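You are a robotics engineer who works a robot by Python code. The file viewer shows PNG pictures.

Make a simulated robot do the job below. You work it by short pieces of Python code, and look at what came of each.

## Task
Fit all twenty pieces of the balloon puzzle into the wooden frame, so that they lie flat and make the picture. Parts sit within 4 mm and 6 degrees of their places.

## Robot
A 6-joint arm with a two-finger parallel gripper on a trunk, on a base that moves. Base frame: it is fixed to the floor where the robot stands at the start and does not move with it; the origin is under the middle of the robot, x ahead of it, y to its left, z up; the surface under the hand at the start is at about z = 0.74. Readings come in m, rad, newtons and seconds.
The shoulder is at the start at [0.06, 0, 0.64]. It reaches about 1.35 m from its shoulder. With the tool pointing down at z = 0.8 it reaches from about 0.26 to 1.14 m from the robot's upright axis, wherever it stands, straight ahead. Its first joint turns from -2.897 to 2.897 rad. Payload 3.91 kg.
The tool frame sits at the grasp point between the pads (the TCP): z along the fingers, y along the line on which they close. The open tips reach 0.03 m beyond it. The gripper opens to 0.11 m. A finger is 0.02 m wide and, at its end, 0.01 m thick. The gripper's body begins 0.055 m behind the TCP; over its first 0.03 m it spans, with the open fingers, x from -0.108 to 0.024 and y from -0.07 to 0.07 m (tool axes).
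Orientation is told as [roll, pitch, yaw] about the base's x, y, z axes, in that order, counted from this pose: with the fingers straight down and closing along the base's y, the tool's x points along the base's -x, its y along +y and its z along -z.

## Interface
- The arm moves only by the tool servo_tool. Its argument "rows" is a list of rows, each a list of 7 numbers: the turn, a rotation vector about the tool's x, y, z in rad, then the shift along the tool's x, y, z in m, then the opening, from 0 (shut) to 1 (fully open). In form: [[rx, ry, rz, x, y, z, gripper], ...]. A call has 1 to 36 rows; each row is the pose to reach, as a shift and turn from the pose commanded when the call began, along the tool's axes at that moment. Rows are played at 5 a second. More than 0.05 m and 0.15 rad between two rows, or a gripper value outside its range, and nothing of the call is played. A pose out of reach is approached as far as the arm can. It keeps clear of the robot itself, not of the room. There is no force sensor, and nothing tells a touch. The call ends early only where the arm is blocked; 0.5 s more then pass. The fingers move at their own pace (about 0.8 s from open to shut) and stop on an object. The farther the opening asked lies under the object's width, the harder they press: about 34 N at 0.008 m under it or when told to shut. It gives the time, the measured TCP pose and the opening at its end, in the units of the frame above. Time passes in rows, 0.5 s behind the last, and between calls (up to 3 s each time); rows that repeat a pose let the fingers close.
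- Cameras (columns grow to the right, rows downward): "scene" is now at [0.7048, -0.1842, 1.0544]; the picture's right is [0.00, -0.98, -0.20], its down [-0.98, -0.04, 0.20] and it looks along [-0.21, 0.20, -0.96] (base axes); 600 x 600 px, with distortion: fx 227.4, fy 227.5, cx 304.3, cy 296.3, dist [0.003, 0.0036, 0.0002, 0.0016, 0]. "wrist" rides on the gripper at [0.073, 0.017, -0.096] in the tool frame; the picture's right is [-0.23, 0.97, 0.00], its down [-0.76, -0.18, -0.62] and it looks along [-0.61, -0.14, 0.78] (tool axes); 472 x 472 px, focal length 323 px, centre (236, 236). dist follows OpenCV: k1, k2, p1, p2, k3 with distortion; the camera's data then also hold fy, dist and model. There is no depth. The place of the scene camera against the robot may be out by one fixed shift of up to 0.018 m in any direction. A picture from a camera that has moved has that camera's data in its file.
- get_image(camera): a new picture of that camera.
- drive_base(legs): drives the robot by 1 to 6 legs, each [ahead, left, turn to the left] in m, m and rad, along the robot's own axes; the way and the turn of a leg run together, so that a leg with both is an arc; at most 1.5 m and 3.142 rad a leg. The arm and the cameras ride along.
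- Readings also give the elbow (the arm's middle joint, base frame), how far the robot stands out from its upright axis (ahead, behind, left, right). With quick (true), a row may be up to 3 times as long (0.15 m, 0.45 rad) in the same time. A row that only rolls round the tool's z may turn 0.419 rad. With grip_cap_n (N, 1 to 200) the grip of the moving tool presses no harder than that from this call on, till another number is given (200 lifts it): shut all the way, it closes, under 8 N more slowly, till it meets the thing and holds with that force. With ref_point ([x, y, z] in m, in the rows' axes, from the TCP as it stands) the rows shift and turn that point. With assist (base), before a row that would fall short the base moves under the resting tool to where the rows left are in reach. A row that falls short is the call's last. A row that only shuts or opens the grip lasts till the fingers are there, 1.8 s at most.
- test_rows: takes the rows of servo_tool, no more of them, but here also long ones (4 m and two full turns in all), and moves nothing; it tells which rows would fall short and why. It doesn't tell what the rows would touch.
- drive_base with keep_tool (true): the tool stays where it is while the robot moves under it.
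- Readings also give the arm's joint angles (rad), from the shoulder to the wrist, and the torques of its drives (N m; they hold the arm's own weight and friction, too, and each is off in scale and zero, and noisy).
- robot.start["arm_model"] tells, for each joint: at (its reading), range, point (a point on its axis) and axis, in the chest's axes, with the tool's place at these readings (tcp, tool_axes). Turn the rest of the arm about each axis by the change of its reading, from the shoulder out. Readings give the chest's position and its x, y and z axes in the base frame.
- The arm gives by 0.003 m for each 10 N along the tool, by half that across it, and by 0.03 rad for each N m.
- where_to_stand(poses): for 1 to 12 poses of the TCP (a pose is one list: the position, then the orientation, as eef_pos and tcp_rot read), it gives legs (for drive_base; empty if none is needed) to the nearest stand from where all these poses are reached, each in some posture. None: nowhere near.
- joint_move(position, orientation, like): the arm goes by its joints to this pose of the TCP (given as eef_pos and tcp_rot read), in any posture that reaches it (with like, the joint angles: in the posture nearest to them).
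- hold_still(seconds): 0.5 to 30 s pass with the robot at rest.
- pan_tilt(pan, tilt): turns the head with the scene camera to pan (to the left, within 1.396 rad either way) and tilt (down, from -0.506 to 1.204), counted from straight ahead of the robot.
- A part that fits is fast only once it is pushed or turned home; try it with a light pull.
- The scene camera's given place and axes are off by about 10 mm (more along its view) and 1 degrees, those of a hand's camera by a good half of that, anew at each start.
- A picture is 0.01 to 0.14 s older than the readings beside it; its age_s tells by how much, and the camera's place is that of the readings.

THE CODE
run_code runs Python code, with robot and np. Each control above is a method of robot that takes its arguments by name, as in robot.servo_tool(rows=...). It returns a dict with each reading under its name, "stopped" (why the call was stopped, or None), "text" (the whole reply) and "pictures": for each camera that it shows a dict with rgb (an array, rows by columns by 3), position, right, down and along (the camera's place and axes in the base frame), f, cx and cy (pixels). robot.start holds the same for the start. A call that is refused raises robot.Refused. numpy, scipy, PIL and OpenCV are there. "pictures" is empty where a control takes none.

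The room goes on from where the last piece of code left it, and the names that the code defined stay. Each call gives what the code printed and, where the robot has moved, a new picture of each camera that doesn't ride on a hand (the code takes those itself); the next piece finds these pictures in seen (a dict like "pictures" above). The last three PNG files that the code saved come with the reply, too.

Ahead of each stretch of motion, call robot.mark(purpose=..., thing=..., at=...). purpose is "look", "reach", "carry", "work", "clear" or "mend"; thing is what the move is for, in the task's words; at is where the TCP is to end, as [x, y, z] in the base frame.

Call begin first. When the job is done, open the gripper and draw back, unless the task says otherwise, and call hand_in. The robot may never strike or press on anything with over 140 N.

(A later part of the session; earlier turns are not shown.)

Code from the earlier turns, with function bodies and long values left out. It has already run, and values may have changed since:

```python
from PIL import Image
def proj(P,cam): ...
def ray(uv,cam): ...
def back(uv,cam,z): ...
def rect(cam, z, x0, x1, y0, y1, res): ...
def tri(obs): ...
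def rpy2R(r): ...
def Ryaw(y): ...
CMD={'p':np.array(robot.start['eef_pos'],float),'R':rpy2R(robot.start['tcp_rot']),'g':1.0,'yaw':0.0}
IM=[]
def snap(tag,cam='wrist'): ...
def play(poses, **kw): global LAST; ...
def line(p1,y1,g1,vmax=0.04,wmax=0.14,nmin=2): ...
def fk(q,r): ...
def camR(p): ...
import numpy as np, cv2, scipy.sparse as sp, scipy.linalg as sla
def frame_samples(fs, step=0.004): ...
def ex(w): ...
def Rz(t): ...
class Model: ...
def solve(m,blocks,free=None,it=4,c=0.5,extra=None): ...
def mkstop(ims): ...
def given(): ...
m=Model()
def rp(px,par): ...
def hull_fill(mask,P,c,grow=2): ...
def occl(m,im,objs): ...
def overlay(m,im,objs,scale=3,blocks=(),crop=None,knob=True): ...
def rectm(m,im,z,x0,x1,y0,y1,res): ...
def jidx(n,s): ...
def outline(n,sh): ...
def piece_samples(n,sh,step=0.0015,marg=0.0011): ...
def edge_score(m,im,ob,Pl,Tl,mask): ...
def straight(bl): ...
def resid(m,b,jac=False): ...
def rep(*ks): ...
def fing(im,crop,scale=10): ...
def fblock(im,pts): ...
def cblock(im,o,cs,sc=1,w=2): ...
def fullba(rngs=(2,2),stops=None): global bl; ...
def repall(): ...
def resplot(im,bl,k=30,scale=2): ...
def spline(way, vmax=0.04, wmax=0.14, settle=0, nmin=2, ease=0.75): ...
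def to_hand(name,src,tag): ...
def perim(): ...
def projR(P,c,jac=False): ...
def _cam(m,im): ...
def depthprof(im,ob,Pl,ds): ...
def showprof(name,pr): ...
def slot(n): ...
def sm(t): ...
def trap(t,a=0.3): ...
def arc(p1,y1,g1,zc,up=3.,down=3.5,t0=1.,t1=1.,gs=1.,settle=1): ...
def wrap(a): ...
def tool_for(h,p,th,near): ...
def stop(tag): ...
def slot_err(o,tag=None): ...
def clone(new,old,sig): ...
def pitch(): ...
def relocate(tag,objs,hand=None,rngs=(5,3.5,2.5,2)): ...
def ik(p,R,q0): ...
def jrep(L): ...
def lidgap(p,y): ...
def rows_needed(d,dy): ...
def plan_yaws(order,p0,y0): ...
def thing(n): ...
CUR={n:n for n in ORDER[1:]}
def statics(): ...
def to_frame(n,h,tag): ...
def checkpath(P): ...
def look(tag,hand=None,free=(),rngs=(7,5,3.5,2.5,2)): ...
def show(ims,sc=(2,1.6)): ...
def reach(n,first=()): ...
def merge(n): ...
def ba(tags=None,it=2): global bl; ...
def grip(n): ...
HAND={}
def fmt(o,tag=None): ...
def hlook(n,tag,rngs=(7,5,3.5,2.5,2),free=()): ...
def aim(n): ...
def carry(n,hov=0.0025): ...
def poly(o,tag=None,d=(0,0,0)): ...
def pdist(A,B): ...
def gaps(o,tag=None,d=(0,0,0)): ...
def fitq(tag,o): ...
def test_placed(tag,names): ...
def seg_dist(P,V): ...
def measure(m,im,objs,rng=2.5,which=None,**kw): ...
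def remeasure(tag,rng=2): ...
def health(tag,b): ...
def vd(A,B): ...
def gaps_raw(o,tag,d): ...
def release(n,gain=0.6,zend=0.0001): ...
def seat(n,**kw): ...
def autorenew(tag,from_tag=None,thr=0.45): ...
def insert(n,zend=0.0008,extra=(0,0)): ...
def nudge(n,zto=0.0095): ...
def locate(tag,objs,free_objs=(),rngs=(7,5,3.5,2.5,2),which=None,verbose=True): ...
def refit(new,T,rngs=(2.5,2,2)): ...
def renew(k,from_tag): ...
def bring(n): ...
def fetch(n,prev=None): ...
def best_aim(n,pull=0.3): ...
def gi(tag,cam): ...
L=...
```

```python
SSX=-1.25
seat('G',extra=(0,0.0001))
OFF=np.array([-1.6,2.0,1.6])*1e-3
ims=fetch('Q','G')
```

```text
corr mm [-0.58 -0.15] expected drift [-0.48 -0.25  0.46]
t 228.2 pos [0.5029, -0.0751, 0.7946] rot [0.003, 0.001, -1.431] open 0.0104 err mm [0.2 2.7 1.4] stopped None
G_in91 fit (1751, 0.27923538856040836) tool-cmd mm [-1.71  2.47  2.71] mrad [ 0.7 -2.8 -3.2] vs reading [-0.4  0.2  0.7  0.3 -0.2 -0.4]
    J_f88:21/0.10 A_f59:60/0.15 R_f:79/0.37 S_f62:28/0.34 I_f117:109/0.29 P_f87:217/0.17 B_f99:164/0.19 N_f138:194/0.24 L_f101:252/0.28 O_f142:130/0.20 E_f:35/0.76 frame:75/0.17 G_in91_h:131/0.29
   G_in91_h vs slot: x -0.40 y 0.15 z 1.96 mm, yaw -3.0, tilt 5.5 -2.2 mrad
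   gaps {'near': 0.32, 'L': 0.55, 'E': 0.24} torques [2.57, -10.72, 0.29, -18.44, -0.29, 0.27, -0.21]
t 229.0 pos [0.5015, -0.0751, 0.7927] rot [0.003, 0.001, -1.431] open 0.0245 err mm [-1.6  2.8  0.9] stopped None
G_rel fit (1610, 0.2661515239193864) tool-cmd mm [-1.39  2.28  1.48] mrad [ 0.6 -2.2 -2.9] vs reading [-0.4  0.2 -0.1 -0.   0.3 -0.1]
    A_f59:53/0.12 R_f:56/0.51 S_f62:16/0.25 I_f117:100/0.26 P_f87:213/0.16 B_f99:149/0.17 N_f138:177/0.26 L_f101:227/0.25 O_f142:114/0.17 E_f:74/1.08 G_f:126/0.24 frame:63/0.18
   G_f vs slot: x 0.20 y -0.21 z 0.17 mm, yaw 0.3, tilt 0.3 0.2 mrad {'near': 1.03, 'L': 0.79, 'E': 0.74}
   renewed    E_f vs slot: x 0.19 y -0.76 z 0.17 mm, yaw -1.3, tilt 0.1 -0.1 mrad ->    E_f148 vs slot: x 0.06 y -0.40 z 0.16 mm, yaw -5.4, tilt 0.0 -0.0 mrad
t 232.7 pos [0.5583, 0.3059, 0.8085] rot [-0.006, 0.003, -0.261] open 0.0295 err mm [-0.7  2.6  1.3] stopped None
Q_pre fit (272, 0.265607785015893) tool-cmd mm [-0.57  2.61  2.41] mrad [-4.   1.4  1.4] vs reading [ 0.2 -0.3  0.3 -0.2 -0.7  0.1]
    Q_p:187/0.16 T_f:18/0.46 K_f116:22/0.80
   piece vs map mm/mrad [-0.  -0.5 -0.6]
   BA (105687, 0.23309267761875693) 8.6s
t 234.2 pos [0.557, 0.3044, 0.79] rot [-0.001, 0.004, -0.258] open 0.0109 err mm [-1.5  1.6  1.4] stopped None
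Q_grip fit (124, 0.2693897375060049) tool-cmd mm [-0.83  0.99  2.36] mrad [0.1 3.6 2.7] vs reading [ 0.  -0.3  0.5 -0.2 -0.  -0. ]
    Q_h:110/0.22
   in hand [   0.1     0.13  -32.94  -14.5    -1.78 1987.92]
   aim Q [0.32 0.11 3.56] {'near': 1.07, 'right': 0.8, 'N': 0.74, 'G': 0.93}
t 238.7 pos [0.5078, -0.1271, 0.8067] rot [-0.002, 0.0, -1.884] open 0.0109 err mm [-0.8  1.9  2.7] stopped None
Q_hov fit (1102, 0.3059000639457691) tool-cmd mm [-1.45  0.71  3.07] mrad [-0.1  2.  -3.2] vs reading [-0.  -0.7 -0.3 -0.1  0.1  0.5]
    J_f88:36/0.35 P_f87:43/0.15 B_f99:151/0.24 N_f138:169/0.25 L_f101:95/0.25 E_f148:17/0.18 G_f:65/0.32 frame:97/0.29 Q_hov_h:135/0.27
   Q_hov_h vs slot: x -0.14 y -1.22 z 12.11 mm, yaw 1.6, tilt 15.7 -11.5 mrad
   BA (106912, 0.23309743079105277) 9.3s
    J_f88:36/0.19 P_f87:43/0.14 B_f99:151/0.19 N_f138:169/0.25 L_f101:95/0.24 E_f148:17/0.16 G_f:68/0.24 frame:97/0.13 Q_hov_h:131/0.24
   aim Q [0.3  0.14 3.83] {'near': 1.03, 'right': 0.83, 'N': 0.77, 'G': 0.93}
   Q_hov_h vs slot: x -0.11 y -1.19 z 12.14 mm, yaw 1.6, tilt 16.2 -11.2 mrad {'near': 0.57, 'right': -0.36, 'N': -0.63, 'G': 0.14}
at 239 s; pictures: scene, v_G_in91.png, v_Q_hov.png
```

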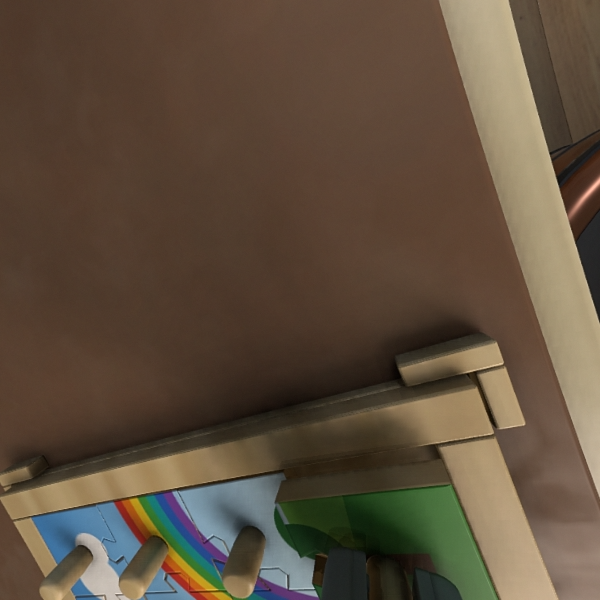

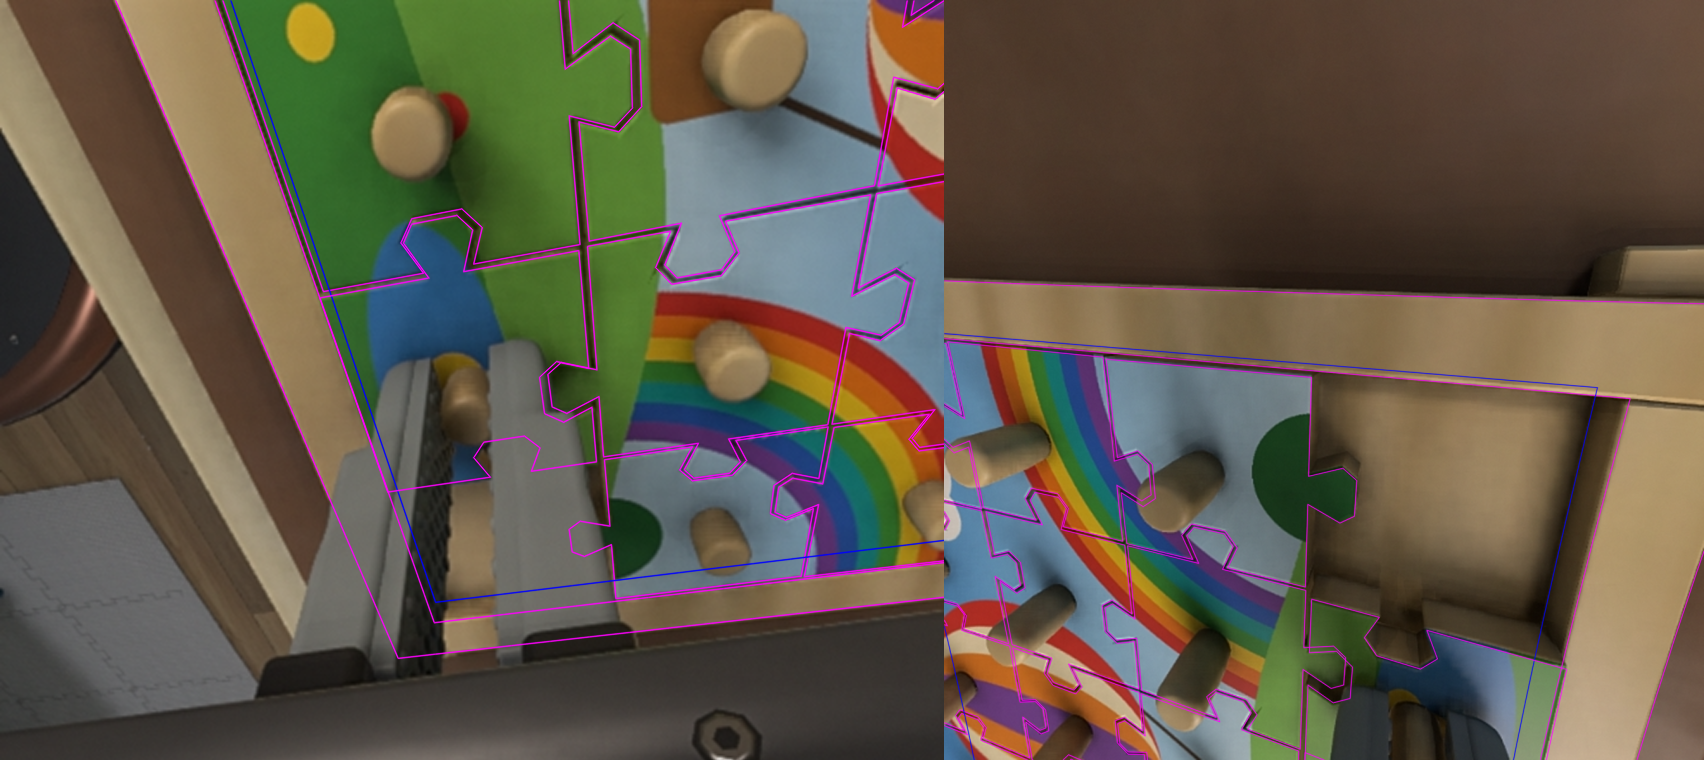

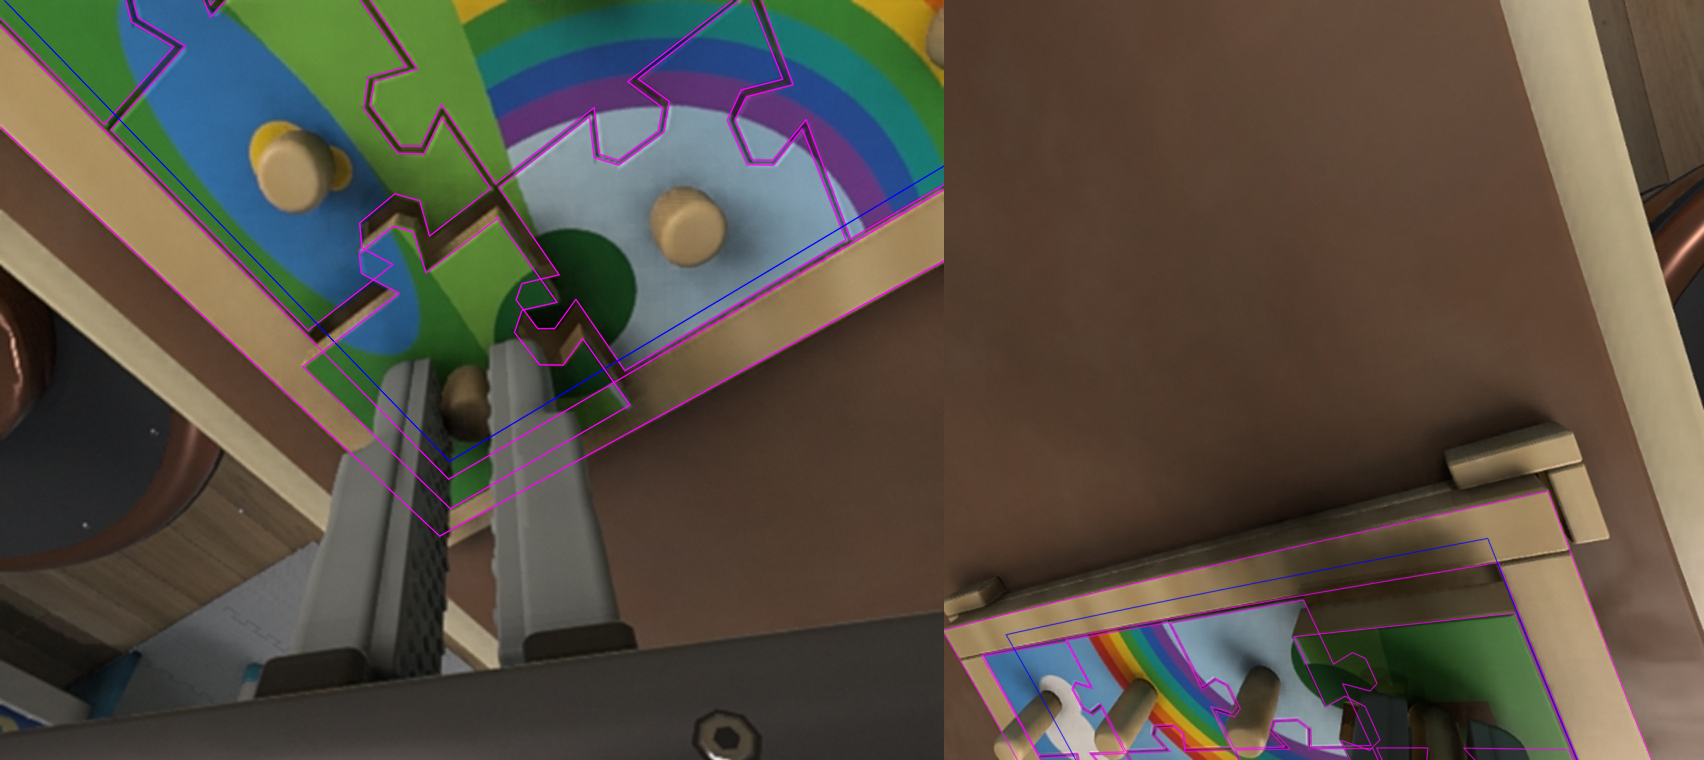

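```python
import inspect
SSX=-1.45
ims=nudge('Q',zto=0.0092)
h,tag=HAND['Q']; print(fmt(h,tag)); print('off',np.round((m.tool(tag)[0]-CMD['p'])*1e3,2))
show(ims)
```

```text
nudge mm [ 0.46  0.39 -2.09]
t 239.4 pos [0.5073, -0.1275, 0.8036] rot [-0.002, 0.0, -1.884] open 0.0109 err mm [-1.7  1.1  1.7] stopped None
Q_nud96 fit (971, 0.27722302173379876) tool-cmd mm [-1.79  2.    2.32] mrad [-0.5  2.  -4.4] vs reading [ 0.3  0.5  0.   0.3  0.2 -0.3]
    J_f88:32/0.21 B_f99:126/0.41 N_f138:141/0.21 L_f101:80/0.23 E_f148:18/0.25 G_f:48/0.32 frame:91/0.21 Q_nud96_h:132/0.23
   Q_nud96_h vs slot: x 0.15 y 0.47 z 9.29 mm, yaw 2.1, tilt 16.2 -13.8 mrad
   gaps {'near': 0.81, 'right': 1.31, 'N': 0.55, 'G': 0.54}
   Q_nud96_h vs slot: x 0.15 y 0.47 z 9.29 mm, yaw 2.1, tilt 16.2 -13.8 mrad
off [-1.79  2.    2.32]
at 239 s; pictures: scene, v_Q_nud96.png
```

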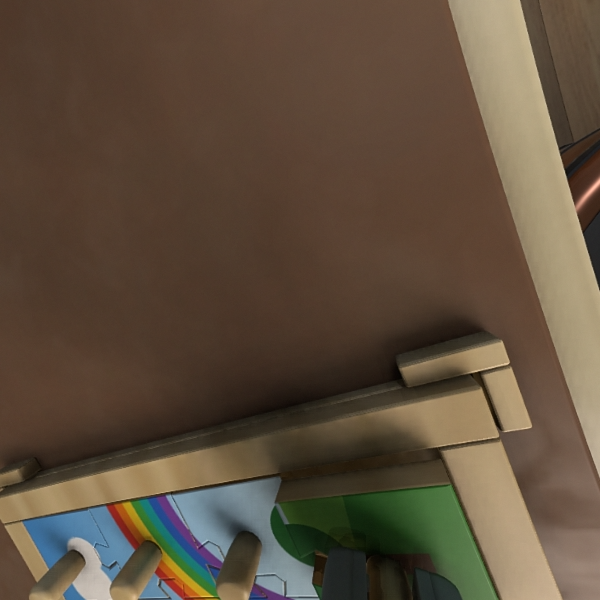

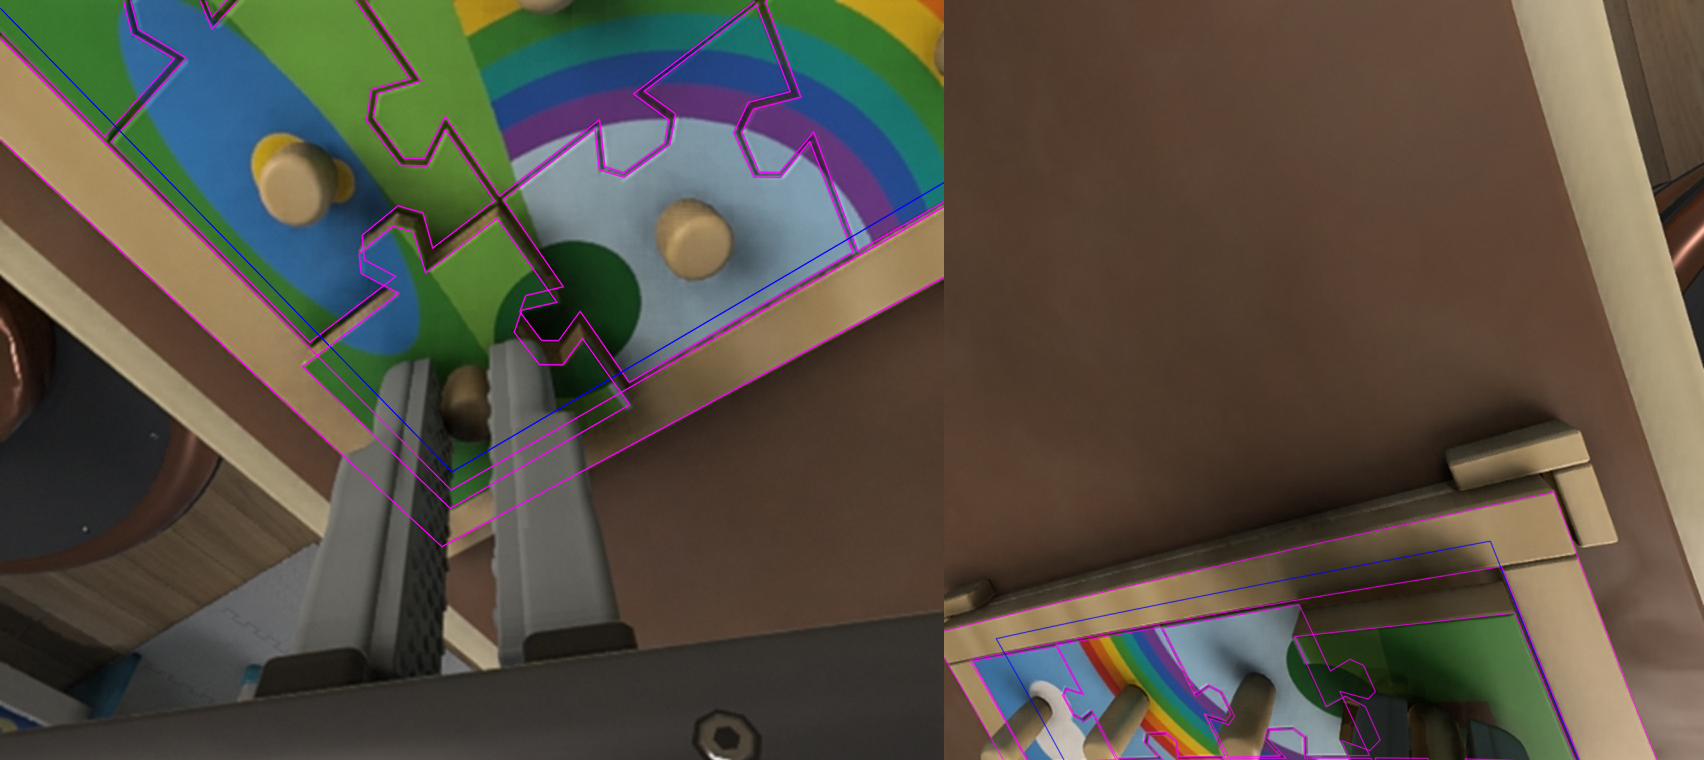

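```python
SSX=-1.6
seat('Q')
```

```text
corr mm [ 0.12 -0.44] expected drift [ 0.13  0.08 -0.37]
t 240.6 pos [0.5079, -0.1274, 0.7945] rot [-0.002, 0.0, -1.884] open 0.0109 err mm [-1.2  1.7  0.7] stopped None
Q_in97 fit (855, 0.2310294550983677) tool-cmd mm [-1.67  2.12  2.11] mrad [ 0.   1.8 -5.4] vs reading [-0.1  0.3  0.2  0.3  0.1 -0.3]
    J_f88:28/0.20 B_f99:103/0.20 N_f138:108/0.26 L_f101:65/0.19 E_f148:19/0.27 G_f:51/0.29 frame:77/0.21 Q_in97_h:69/0.29
   Q_in97_h vs slot: x 0.53 y 0.26 z 1.17 mm, yaw -1.1, tilt 13.8 -9.8 mrad
   gaps {'near': 1.23, 'right': 1.09, 'N': 0.89, 'G': 0.66} torques [0.93, -12.64, 0.6, -19.0, -0.21, 0.21, -0.14]
t 241.3 pos [0.5062, -0.1272, 0.7937] rot [-0.005, 0.0, -1.874] open 0.0237 err mm [-2.9  1.9  0.5] stopped None
Q_rel fit (934, 0.2623895946292367) tool-cmd mm [-1.84  2.1   1.13] mrad [0.5 2.8 4.2] vs reading [ 0.3  0.3 -0.1  0.3 -0.4 -0.9]
    J_f88:24/0.30 B_f99:99/0.29 N_f138:142/0.24 L_f101:70/0.20 E_f148:18/0.27 G_f:91/0.24 Q_f:74/0.35 frame:70/0.21
   Q_f vs slot: x 0.29 y 0.10 z 0.15 mm, yaw 5.1, tilt -0.1 0.0 mrad {'near': 0.99, 'right': 0.75, 'N': 0.75, 'G': 0.94}
at 241 s; pictures: scene, v_Q_in97.png
```

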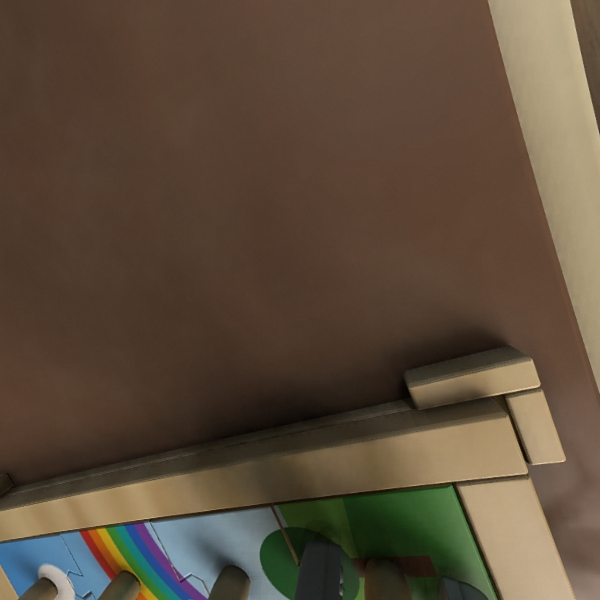

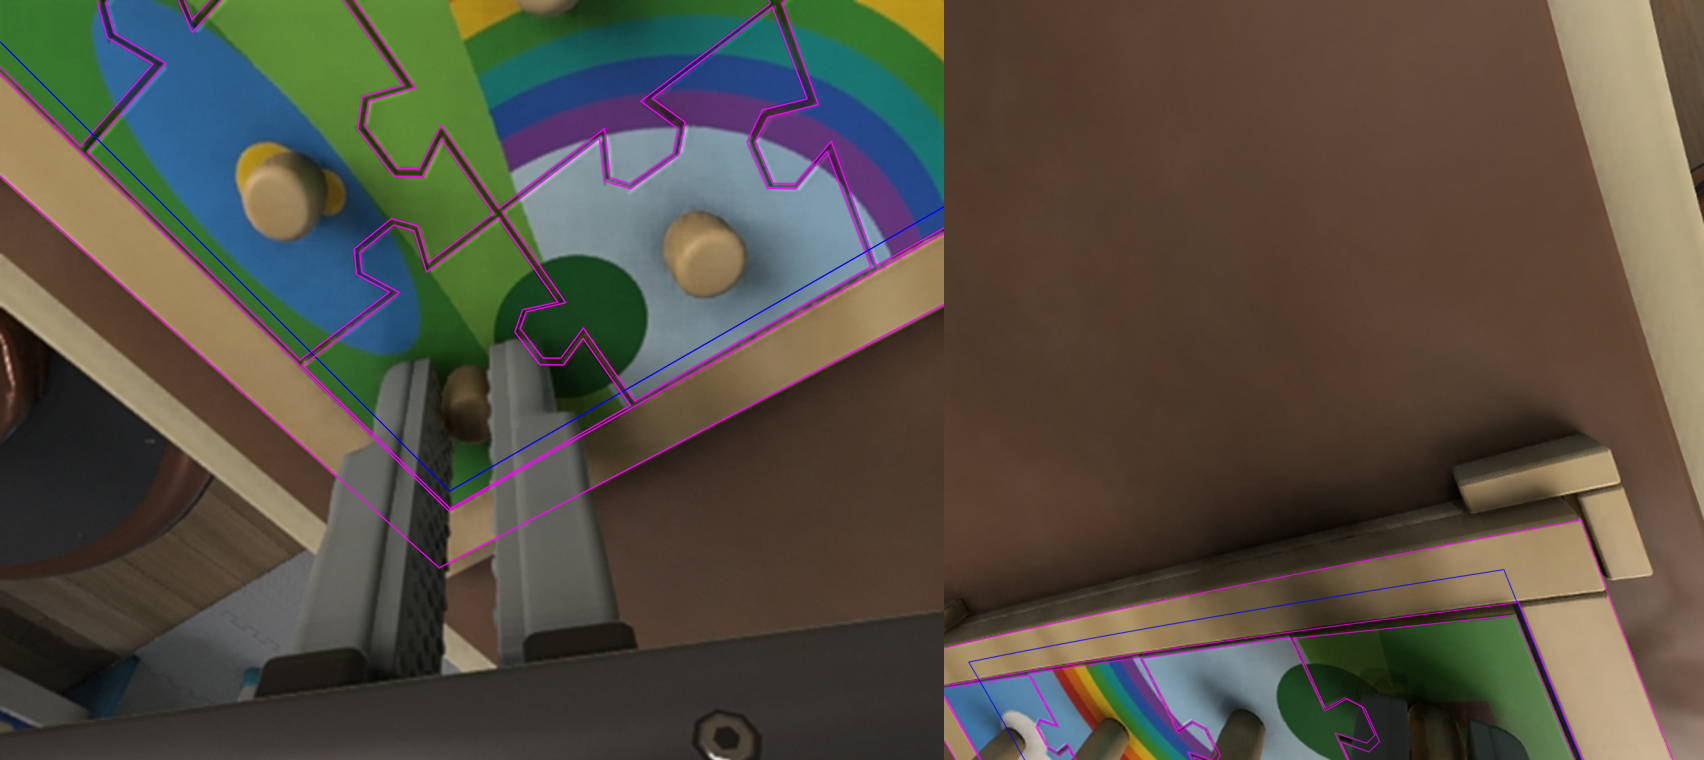

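```python
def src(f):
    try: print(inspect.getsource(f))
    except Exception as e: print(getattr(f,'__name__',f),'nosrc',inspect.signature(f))
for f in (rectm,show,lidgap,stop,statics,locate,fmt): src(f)
print([k for k in dir(m) if not k.startswith('_')])
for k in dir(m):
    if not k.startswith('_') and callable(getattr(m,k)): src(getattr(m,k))
print(CUR); print(m.P['fs'])
```

```text
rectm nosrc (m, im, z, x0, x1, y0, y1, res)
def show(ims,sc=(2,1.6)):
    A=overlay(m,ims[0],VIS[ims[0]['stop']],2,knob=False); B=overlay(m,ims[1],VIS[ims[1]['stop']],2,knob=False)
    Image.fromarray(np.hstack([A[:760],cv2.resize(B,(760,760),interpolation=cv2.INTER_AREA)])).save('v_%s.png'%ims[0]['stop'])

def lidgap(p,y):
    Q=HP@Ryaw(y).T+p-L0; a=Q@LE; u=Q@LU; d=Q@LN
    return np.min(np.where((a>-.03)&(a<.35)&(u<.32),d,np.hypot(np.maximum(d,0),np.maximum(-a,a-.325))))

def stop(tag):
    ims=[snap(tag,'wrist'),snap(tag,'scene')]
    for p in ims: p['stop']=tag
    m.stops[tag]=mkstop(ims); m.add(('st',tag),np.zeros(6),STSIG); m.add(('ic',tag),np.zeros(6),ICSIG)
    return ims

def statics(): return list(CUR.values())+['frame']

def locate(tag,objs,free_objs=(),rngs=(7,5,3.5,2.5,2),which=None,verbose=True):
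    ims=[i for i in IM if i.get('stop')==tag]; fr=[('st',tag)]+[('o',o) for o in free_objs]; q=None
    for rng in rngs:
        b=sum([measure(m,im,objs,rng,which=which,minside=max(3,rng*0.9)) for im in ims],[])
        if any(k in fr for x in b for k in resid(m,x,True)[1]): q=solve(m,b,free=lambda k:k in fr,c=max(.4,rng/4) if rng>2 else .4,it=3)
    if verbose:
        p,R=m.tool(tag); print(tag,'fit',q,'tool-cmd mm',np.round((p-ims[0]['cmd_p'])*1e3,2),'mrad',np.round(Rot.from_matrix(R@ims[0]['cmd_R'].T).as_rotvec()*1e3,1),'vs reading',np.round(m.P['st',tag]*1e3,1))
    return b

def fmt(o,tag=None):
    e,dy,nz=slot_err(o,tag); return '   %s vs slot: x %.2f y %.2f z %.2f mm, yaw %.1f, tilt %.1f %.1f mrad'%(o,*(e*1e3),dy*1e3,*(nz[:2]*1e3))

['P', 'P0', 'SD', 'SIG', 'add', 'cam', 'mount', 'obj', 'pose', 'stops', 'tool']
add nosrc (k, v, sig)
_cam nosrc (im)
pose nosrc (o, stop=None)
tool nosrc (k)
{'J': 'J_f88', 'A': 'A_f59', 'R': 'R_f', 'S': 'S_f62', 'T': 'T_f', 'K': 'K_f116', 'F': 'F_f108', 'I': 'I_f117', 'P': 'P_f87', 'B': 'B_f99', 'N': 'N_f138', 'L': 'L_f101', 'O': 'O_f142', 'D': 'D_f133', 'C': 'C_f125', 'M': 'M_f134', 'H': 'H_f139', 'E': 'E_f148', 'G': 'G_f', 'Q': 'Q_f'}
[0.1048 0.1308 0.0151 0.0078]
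at 241 s; pictures: none, as the robot has not moved
```

```python
imw=[i for i in IM if i.get('stop')=='Q_rel'][0]
print({k:(v if not hasattr(v,'shape') or v.size<10 else v.shape) for k,v in imw.items()})
cw=np.array([0.073,0.017,-0.096]); Rw=np.array([[-0.23,0.97,0],[-0.76,-0.18,-0.62],[-0.61,-0.14,0.78]])
pc,Rf,_=m.pose('frame'); print(pc)
cor=np.array([[sx*.12,sy*.146,0] for sx in(1,-1) for sy in (1,-1)])@Rf.T+[pc[0],pc[1],0.7617]
def uv(p,y):
    R=Ryaw(y); Q=((cor-p)@R-cw)@Rw.T; return np.round(236+323*Q[:,:2]/Q[:,2:])
for p,y in [([.51,-.127,.98],-1.88),([.53,-.10,1.0],-1.88),([.52,-.11,1.02],-1.88),([.55,-.08,1.0],-1.88),([.55,-.08,.95],-1.88),([.52,-.07,1.0],-1.88),([.52,-.05,.97],-1.88),([.52,-.07,.97],-1.8),([.50,-.07,1.0],-1.88)]:
    print(p,y,uv(np.array(p),y).tolist(),round(lidgap(np.array(p),y),3))
Image.fromarray(imw['rgb']).save('w_last.png')
```

```text
{'position': array([ 0.5457, -0.0626,  0.8908]), 'right': array([ 0.8614, -0.5079, -0.0027]), 'down': array([-0.3956, -0.6742,  0.6238]), 'along': array([-0.3186, -0.5362, -0.7817]), 'f': 323.3, 'cx': 236.0, 'cy': 236.0, 'age_s': 0.115, 'rgb': (472, 472, 3), 'tag': 'Q_rel', 'cam': 'wrist', 'eef': array([ 0.5062, -0.1272,  0.7937]), 'rot': array([-0.005,  0.   , -1.874]), 'opening': 0.0237, 'cmd_p': array([ 0.5091, -0.1291,  0.7932]), 'cmd_R': array([[ 0.3043,  0.9526,  0.    ],
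       [ 0.9526, -0.3043,  0.    ],
       [ 0.    ,  0.    , -1.    ]]), 'q': array([ 0.278, -0.134,  0.   ,  2.229,  0.   ,  1.049,  1.597]), 'stop': 'Q_rel', 'fl': [array([[ 10.2651,   9.5846,   9.6873, ..., 131.9744, 130.8957, 130.7332],
       [ 10.0367,   9.5528,   9.5139, ..., 133.1144, 131.7923, 131.6115],
       [  9.8649,   9.7146,   9.2677, ..., 132.8732, 130.6994, 130.4081],
       ...,
       [  4.4638,   4.3537,   4.3885, ...,   5.6828,   5.8471,   6.0607],
       [  4.7634,   4.7456,   4.9367, ...,   6.4702,   6.1   ,   6.5207],
       [  6.0159,   5.8647,   5.8699, ...,   6.4932,   6.3861,   6.4936]], shape=(472, 472), dtype=float32), array([[49.9828, 48.8343, 49.1417, ..., 81.3034, 78.8856, 77.7819],
       [49.9071, 48.7396, 48.5704, ..., 81.5055, 80.0776, 79.2044],
       [49.4226, 48.5161, 47.34  , ..., 80.4102, 78.5391, 78.22  ],
       ...,
       [ 3.9937,  3.8928,  3.9442, ..., 25.7165, 25.2381, 25.5033],
       [ 4.2307,  4.2536,  4.4462, ..., 28.4809, 27.3116, 27.4772],
       [ 5.1222,  5.2724,  5.3686, ..., 29.4483, 28.6868, 28.3225]], shape=(472, 472), dtype=float32), array([[ 6.0568,  5.7031,  5.8386, ...,  1.8193,  1.85  ,  1.8314],
       [ 6.0696,  5.7472,  5.8418, ...,  1.8629,  1.9204,  1.85  ],
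       [ 6.2201,  6.1039,  5.7235, ...,  1.951 ,  1.8501,  1.8159],
       ...,
       [ 3.5926,  3.5012,  3.6806, ..., 19.4613, 19.8107, 20.1898],
       [ 3.9981,  4.0042,  4.2029, ..., 21.7238, 21.2166, 21.773 ],
       [ 5.0281,  5.0332,  5.0821, ..., 22.4681, 22.0158, 22.1072]], shape=(472, 472), dtype=float32)]}
[ 0.574  -0.0154  0.7619]
[0.51, -0.127, 0.98] -1.88 [[256.0, -1092.0], [479.0, -35.0], [-92.0, -244.0], [226.0, 149.0]] 0.377
[0.53, -0.1, 1.0] -1.88 [[243.0, -685.0], [443.0, 17.0], [-42.0, -144.0], [224.0, 169.0]] 0.368
[0.52, -0.11, 1.02] -1.88 [[250.0, -692.0], [442.0, -4.0], [-28.0, -165.0], [227.0, 151.0]] 0.388
[0.55, -0.08, 1.0] -1.88 [[227.0, -530.0], [423.0, 53.0], [-31.0, -87.0], [219.0, 190.0]] 0.349
[0.55, -0.08, 0.95] -1.88 [[224.0, -714.0], [452.0, 64.0], [-84.0, -100.0], [217.0, 214.0]] 0.323
[0.52, -0.07, 1.0] -1.88 [[296.0, -565.0], [460.0, 44.0], [7.0, -100.0], [245.0, 185.0]] 0.374
[0.52, -0.05, 0.97] -1.88 [[327.0, -563.0], [483.0, 73.0], [9.0, -73.0], [254.0, 212.0]] 0.357
[0.52, -0.07, 0.97] -1.8 [[362.0, -651.0], [473.0, 72.0], [-13.0, -139.0], [237.0, 199.0]] 0.363
[0.5, -0.07, 1.0] -1.88 [[339.0, -621.0], [485.0, 31.0], [25.0, -121.0], [260.0, 177.0]] 0.391
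at 241 s; pictures: w_last.png
```

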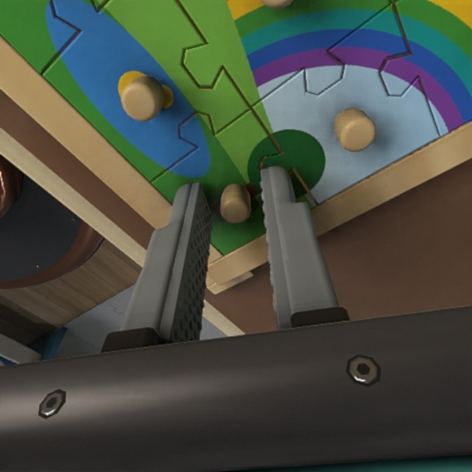

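```python
ims_=[i for i in IM if i.get('stop')=='Q_rel'][1]
R0=Ryaw(-1.874); cs=(ims_['position']-ims_['eef'])@R0; Rs=np.array([ims_['right'],ims_['down'],ims_['along']])@R0
print(cs,Rs)
def uvs(p,y):
    R=Ryaw(y); Q=((cor-p)@R-cs)@Rs.T; return np.round(300+227*Q[:,:2]/Q[:,2:])
for p,y in [([.51,-.127,.98],-1.88),([.53,-.10,1.0],-1.88),([.55,-.08,1.0],-1.88),([.52,-.07,1.0],-1.88),([.53,-.03,.97],-1.88),([.53,0,.97],-1.88),([.55,0.02,.97],-1.88),([.55,0.05,.97],-1.88),([.55,0.08,.97],-1.88),([.56,0.1,.98],-1.7)]:
    print(p,y,'scene',uvs(np.array(p),y).tolist(),'wrist',uv(np.array(p),y).tolist(),round(lidgap(np.array(p),y),3))
```

```text
[-0.0836  0.0266 -0.0071] [[ 0.0011 -0.9797  0.2005]
 [ 0.9787 -0.04   -0.2016]
 [ 0.2055  0.1965  0.9587]]
[0.51, -0.127, 0.98] -1.88 scene [[834.0, 347.0], [454.0, 497.0], [631.0, 82.0], [311.0, 327.0]] wrist [[-47.0, 174.0], [20.0, -172.0], [155.0, 268.0], [304.0, 76.0]] 0.364
[0.53, -0.1, 1.0] -1.88 scene [[726.0, 333.0], [415.0, 473.0], [548.0, 105.0], [285.0, 319.0]] wrist [[-8.0, 160.0], [82.0, -177.0], [181.0, 254.0], [337.0, 63.0]] 0.354
[0.55, -0.08, 1.0] -1.88 scene [[684.0, 325.0], [391.0, 465.0], [509.0, 102.0], [262.0, 314.0]] wrist [[17.0, 159.0], [124.0, -181.0], [201.0, 253.0], [368.0, 61.0]] 0.336
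[0.52, -0.07, 1.0] -1.88 scene [[686.0, 360.0], [396.0, 487.0], [515.0, 143.0], [270.0, 338.0]] wrist [[-9.0, 134.0], [88.0, -255.0], [188.0, 238.0], [358.0, 26.0]] 0.36
[0.53, -0.03, 0.97] -1.88 scene [[670.0, 390.0], [365.0, 516.0], [480.0, 151.0], [229.0, 358.0]] wrist [[-4.0, 122.0], [122.0, -374.0], [211.0, 238.0], [422.0, -6.0]] 0.333
[0.53, 0, 0.97] -1.88 scene [[624.0, 405.0], [343.0, 523.0], [441.0, 178.0], [211.0, 370.0]] wrist [[7.0, 97.0], [157.0, -475.0], [227.0, 223.0], [461.0, -46.0]] 0.33
[0.55, 0.02, 0.97] -1.88 scene [[584.0, 396.0], [320.0, 515.0], [405.0, 174.0], [189.0, 364.0]] wrist [[38.0, 95.0], [221.0, -482.0], [251.0, 222.0], [502.0, -49.0]] 0.312
[0.55, 0.05, 0.97] -1.88 scene [[545.0, 410.0], [300.0, 521.0], [372.0, 198.0], [173.0, 375.0]] wrist [[51.0, 67.0], [271.0, -607.0], [270.0, 206.0], [549.0, -94.0]] 0.309
[0.55, 0.08, 0.97] -1.88 scene [[509.0, 423.0], [281.0, 527.0], [342.0, 220.0], [157.0, 385.0]] wrist [[66.0, 36.0], [333.0, -763.0], [290.0, 189.0], [603.0, -145.0]] 0.306
[0.56, 0.1, 0.98] -1.7 scene [[456.0, 428.0], [235.0, 494.0], [340.0, 216.0], [137.0, 345.0]] wrist [[99.0, -9.0], [508.0, -672.0], [291.0, 187.0], [611.0, -59.0]] 0.303
at 241 s; pictures: none, as the robot has not moved
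```

```python
import types, dis
mine={'R0','cw','Rw','pc','Rf','cor','uv','imw','cs','Rs','uvs','src','ims_'}
def gl(code):
    s={i.argval for i in dis.get_instructions(code) if i.opname in('LOAD_GLOBAL','LOAD_NAME')}
    for c in code.co_consts:
        if isinstance(c,types.CodeType): s|=gl(c)
    return s
fs_={k:v for k,v in list(globals().items()) if isinstance(v,types.FunctionType)}
fs_.update({'m.'+k:getattr(m,k).__func__ for k in dir(m) if hasattr(getattr(m,k),'__func__')})
for k,v in fs_.items():
    u=gl(v.__code__)&mine
    if u: print(k,u)
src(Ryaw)
R0=np.diag([-1.,1.,-1.])
print(np.abs(Ryaw(CMD['yaw'])-CMD['R']).max())
for p,y in [([.51,-.127,.98],-1.88),([.53,-.10,1.0],-1.88),([.55,-.08,1.0],-1.88),([.52,-.07,1.0],-1.88),([.53,-.03,.97],-1.88),([.53,0,.97],-1.88),([.55,0.02,.97],-1.88),([.55,0.05,.97],-1.88),([.55,0.08,.97],-1.88),([.56,0.1,.98],-1.7)]:
    print(p,y,'scene',uvs(np.array(p),y).tolist(),'wrist',uv(np.array(p),y).tolist(),round(lidgap(np.array(p),y),3))
```

```text
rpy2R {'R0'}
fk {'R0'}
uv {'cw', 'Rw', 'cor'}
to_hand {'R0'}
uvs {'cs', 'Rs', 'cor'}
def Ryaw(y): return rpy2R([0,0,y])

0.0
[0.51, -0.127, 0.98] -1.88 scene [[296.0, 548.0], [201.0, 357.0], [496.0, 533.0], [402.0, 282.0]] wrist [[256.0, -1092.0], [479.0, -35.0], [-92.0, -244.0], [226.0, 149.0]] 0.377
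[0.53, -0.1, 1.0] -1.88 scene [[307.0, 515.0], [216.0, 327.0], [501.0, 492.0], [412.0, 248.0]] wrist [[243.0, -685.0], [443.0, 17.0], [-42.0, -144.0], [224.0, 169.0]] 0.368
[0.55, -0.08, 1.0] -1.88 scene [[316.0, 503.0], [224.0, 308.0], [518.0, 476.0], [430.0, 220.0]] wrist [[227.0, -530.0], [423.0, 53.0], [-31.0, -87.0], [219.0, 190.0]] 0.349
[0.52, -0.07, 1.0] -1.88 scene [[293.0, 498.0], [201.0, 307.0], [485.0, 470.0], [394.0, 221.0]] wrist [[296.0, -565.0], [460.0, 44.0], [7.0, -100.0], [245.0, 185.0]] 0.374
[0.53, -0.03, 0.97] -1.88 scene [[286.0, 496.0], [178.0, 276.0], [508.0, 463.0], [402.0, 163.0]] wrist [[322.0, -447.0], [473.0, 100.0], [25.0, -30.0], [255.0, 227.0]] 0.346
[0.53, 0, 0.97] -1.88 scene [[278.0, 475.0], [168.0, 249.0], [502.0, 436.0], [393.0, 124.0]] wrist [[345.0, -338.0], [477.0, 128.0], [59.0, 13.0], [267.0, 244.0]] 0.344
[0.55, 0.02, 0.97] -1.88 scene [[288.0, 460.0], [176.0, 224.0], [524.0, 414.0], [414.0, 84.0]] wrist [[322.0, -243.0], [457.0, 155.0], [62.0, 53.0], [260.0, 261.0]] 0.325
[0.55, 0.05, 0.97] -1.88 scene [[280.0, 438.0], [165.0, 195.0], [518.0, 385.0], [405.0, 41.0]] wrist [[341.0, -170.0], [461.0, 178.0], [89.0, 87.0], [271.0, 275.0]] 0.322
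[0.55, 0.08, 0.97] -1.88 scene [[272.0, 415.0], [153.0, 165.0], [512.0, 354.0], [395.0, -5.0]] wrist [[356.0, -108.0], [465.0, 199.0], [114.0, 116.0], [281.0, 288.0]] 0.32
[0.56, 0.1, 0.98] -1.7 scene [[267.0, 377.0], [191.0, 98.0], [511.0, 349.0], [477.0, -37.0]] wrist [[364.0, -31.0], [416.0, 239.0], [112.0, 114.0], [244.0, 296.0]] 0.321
at 241 s; pictures: none, as the robot has not moved
```

```python
p0=CMD['p'].copy(); y=CMD['yaw']; p1=np.array([0.522,-0.08,0.96])
P=spline([(p0+[0,0,0.07],y,0.22),(p0+[0,0,0.12],y,0.22),(p1,y,1.0)],vmax=0.04,settle=1)
P=[(p,yy,(0.22 if p[2]<0.835 else g)) for p,yy,g in P]
for p,yy,g in P: print(np.round(p,4),round(g,2))
print(checkpath(P))
robot.mark(purpose='clear',thing='balloon puzzle',at=(p1+OFF).tolist())
play(P)
ims=look('final')
Image.fromarray(ims[1]['rgb']).resize((1200,1200),Image.LANCZOS).save('final_scene.png')
Image.fromarray(ims[0]['rgb']).resize((944,944),Image.LANCZOS).save('final_wrist.png')
show(ims)
```

```text
[ 0.5091 -0.129   0.8071] 0.22
[ 0.5092 -0.1287  0.833 ] 0.22
[ 0.5099 -0.1263  0.8658] 0.26
[ 0.5118 -0.1188  0.9002] 0.38
[ 0.5155 -0.1049  0.9298] 0.6
[ 0.5195 -0.0896  0.9501] 0.85
[ 0.522 -0.08   0.96 ] 1.0
[ 0.522 -0.08   0.96 ] 1.0
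0.2912795119834309
t 243.2 pos [0.5204, -0.0763, 0.9619] rot [0.001, -0.005, -1.879] open 0.1099 err mm [-1.6  3.7  1.9] stopped None
final fit (3053, 0.47054595317001946) tool-cmd mm [-2.1   2.29  0.99] mrad [-7.   0.4  1.7] vs reading [-0.4 -0.4 -0.5 -0.5  0.2  0.2]
    J_f88:72/0.39 A_f59:69/0.27 R_f:83/0.70 S_f62:86/0.51 T_f:54/0.48 K_f116:64/0.88 F_f108:85/0.44 I_f117:80/0.51 P_f87:115/0.78 B_f99:120/0.38 N_f138:128/0.30 L_f101:176/0.39 O_f142:150/0.61 D_f133:85/0.44 C_f125:59/0.39 M_f134:58/0.50 H_f139:85/0.45 E_f148:148/0.75 G_f:97/0.30 Q_f:56/0.24 frame:273/0.11
at 243 s; pictures: scene, final_scene.png, final_wrist.png, v_final.png
```

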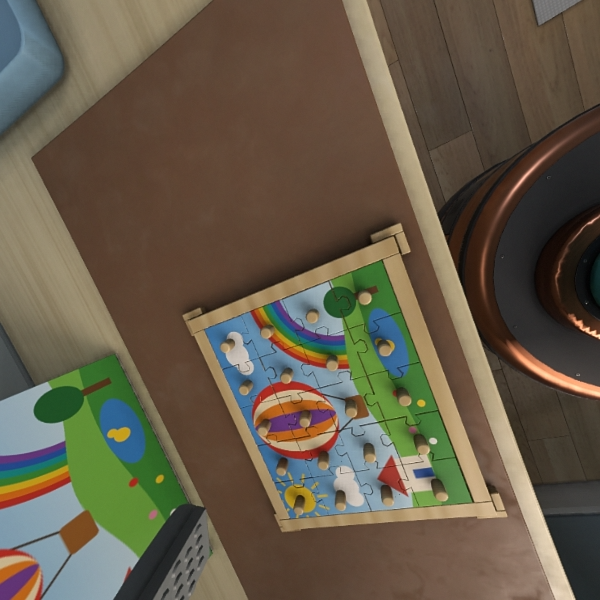

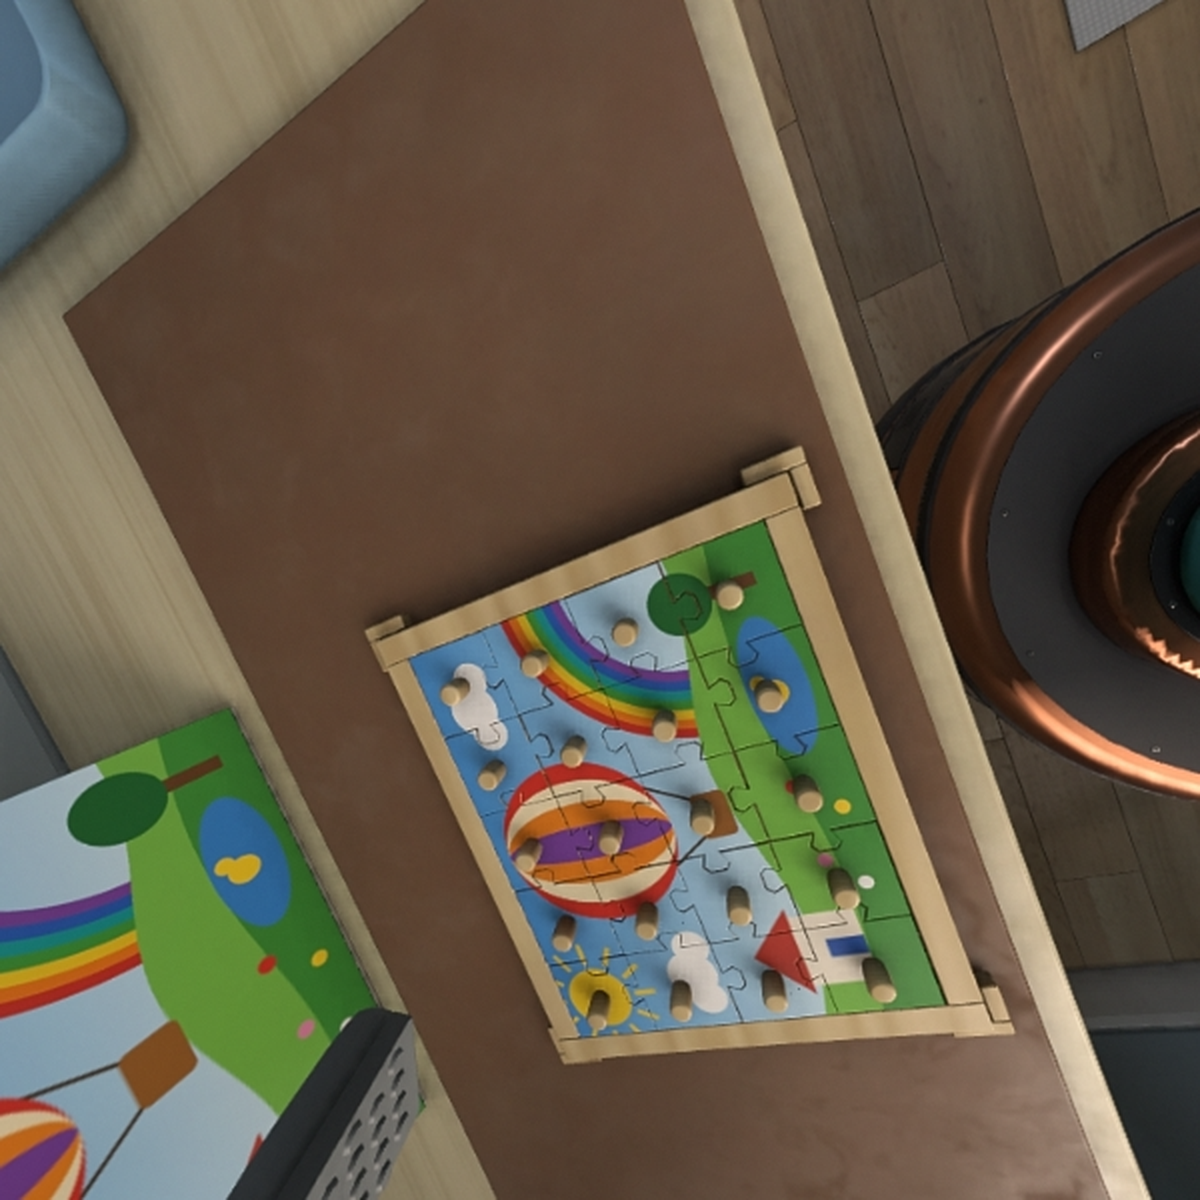

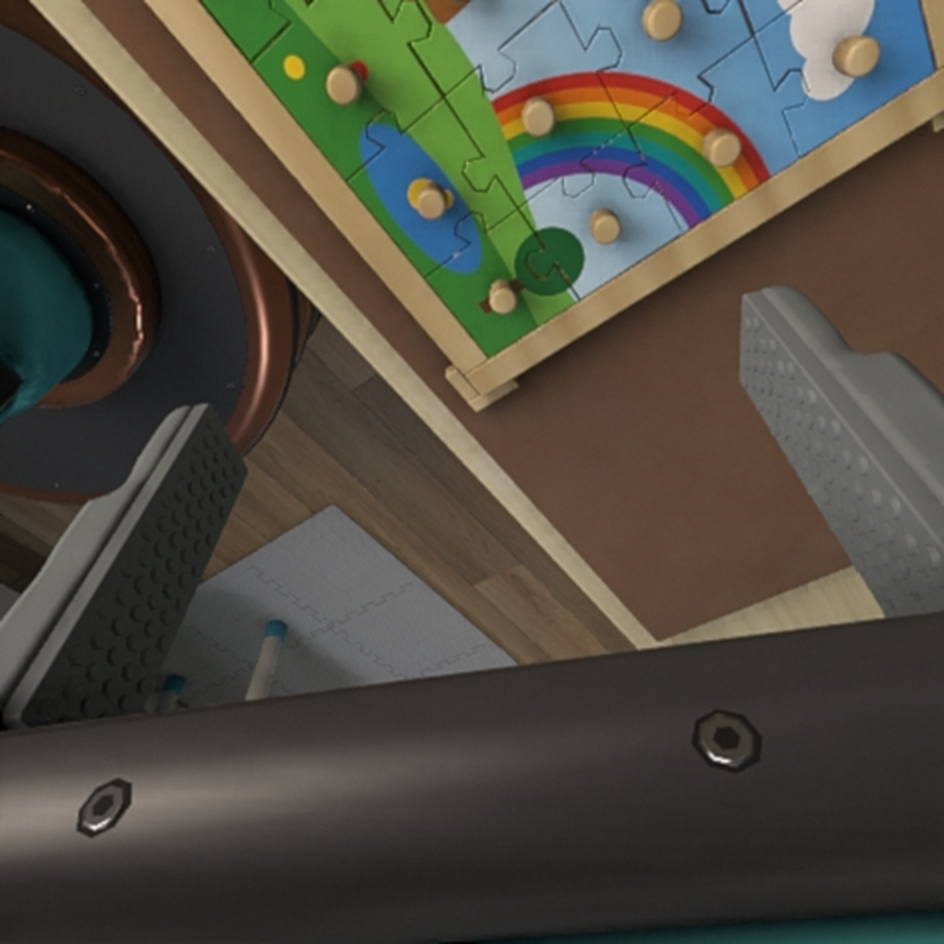

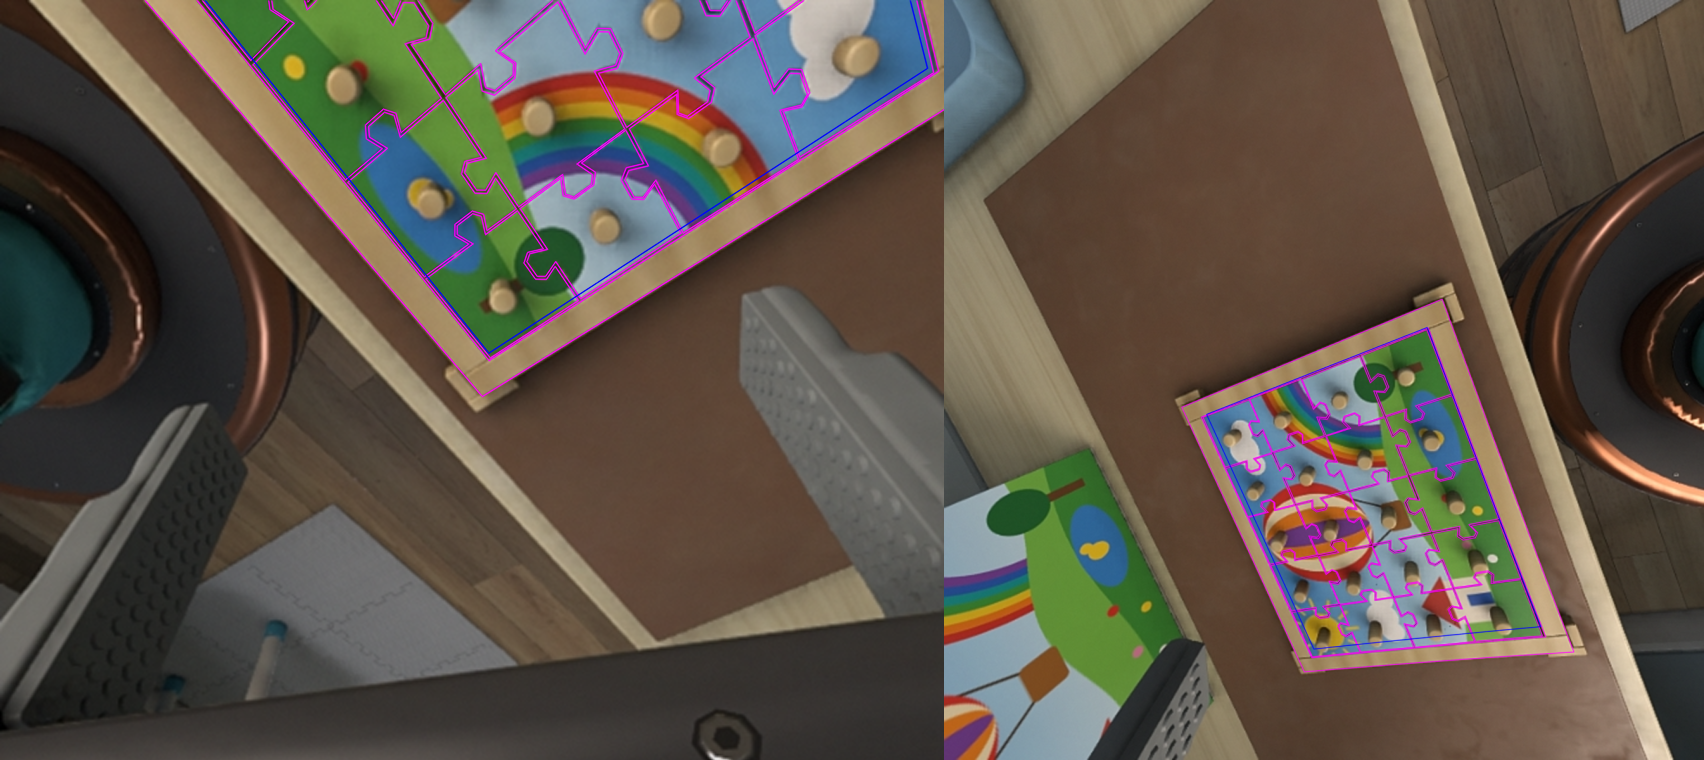

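```python
for row in ['TSRAJ','KFIPB','CDOLN','MHEGQ']:
    for k in row: print(fmt(CUR[k]))
T=rectm(m,ims[1],0.7617,0.43,0.72,-0.19,0.16,0.0003)
T=T[0] if isinstance(T,tuple) else T
Image.fromarray(np.asarray(T).astype(np.uint8)).save('final_top.png')
```

```text
T_f vs slot: x -0.22 y -0.25 z 0.15 mm, yaw -1.0, tilt 0.1 -0.1 mrad
   S_f62 vs slot: x -0.34 y -0.55 z 0.13 mm, yaw 0.2, tilt -0.3 0.4 mrad
   R_f vs slot: x -0.16 y -0.67 z 0.11 mm, yaw -0.1, tilt 0.5 0.1 mrad
   A_f59 vs slot: x 0.24 y -0.21 z 0.10 mm, yaw 1.3, tilt -0.5 -0.0 mrad
   J_f88 vs slot: x -0.34 y 0.01 z 0.11 mm, yaw -13.3, tilt 0.1 0.2 mrad
   K_f116 vs slot: x 0.28 y -0.29 z 0.18 mm, yaw -3.3, tilt 0.3 0.3 mrad
   F_f108 vs slot: x 0.00 y 0.14 z 0.14 mm, yaw -7.8, tilt -0.1 -0.1 mrad
   I_f117 vs slot: x 0.03 y -0.23 z 0.13 mm, yaw -3.8, tilt 0.5 -0.1 mrad
   P_f87 vs slot: x -0.22 y -0.25 z 0.12 mm, yaw -4.8, tilt 0.2 0.3 mrad
   B_f99 vs slot: x 0.10 y -0.01 z 0.11 mm, yaw -6.6, tilt -0.4 0.2 mrad
   C_f125 vs slot: x 0.47 y -0.26 z 0.20 mm, yaw 6.5, tilt 0.2 0.5 mrad
   D_f133 vs slot: x 0.45 y 0.05 z 0.15 mm, yaw 1.9, tilt 0.0 0.2 mrad
   O_f142 vs slot: x 0.36 y -0.22 z 0.14 mm, yaw 9.6, tilt 0.1 -0.2 mrad
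   L_f101 vs slot: x 0.15 y -0.09 z 0.15 mm, yaw -1.9, tilt 0.2 -0.3 mrad
   N_f138 vs slot: x 0.33 y 0.47 z 0.12 mm, yaw 3.5, tilt -0.2 0.3 mrad
   M_f134 vs slot: x 0.81 y -0.51 z 0.19 mm, yaw -2.7, tilt -0.1 0.0 mrad
   H_f139 vs slot: x 0.57 y -0.21 z 0.18 mm, yaw -1.9, tilt -0.0 0.0 mrad
   E_f148 vs slot: x 0.07 y -0.38 z 0.16 mm, yaw -5.3, tilt 0.0 -0.0 mrad
   G_f vs slot: x 0.15 y -0.16 z 0.16 mm, yaw 0.2, tilt 0.3 0.1 mrad
   Q_f vs slot: x 0.29 y 0.10 z 0.15 mm, yaw 5.1, tilt -0.1 0.0 mrad
at 243 s; pictures: final_top.png
```

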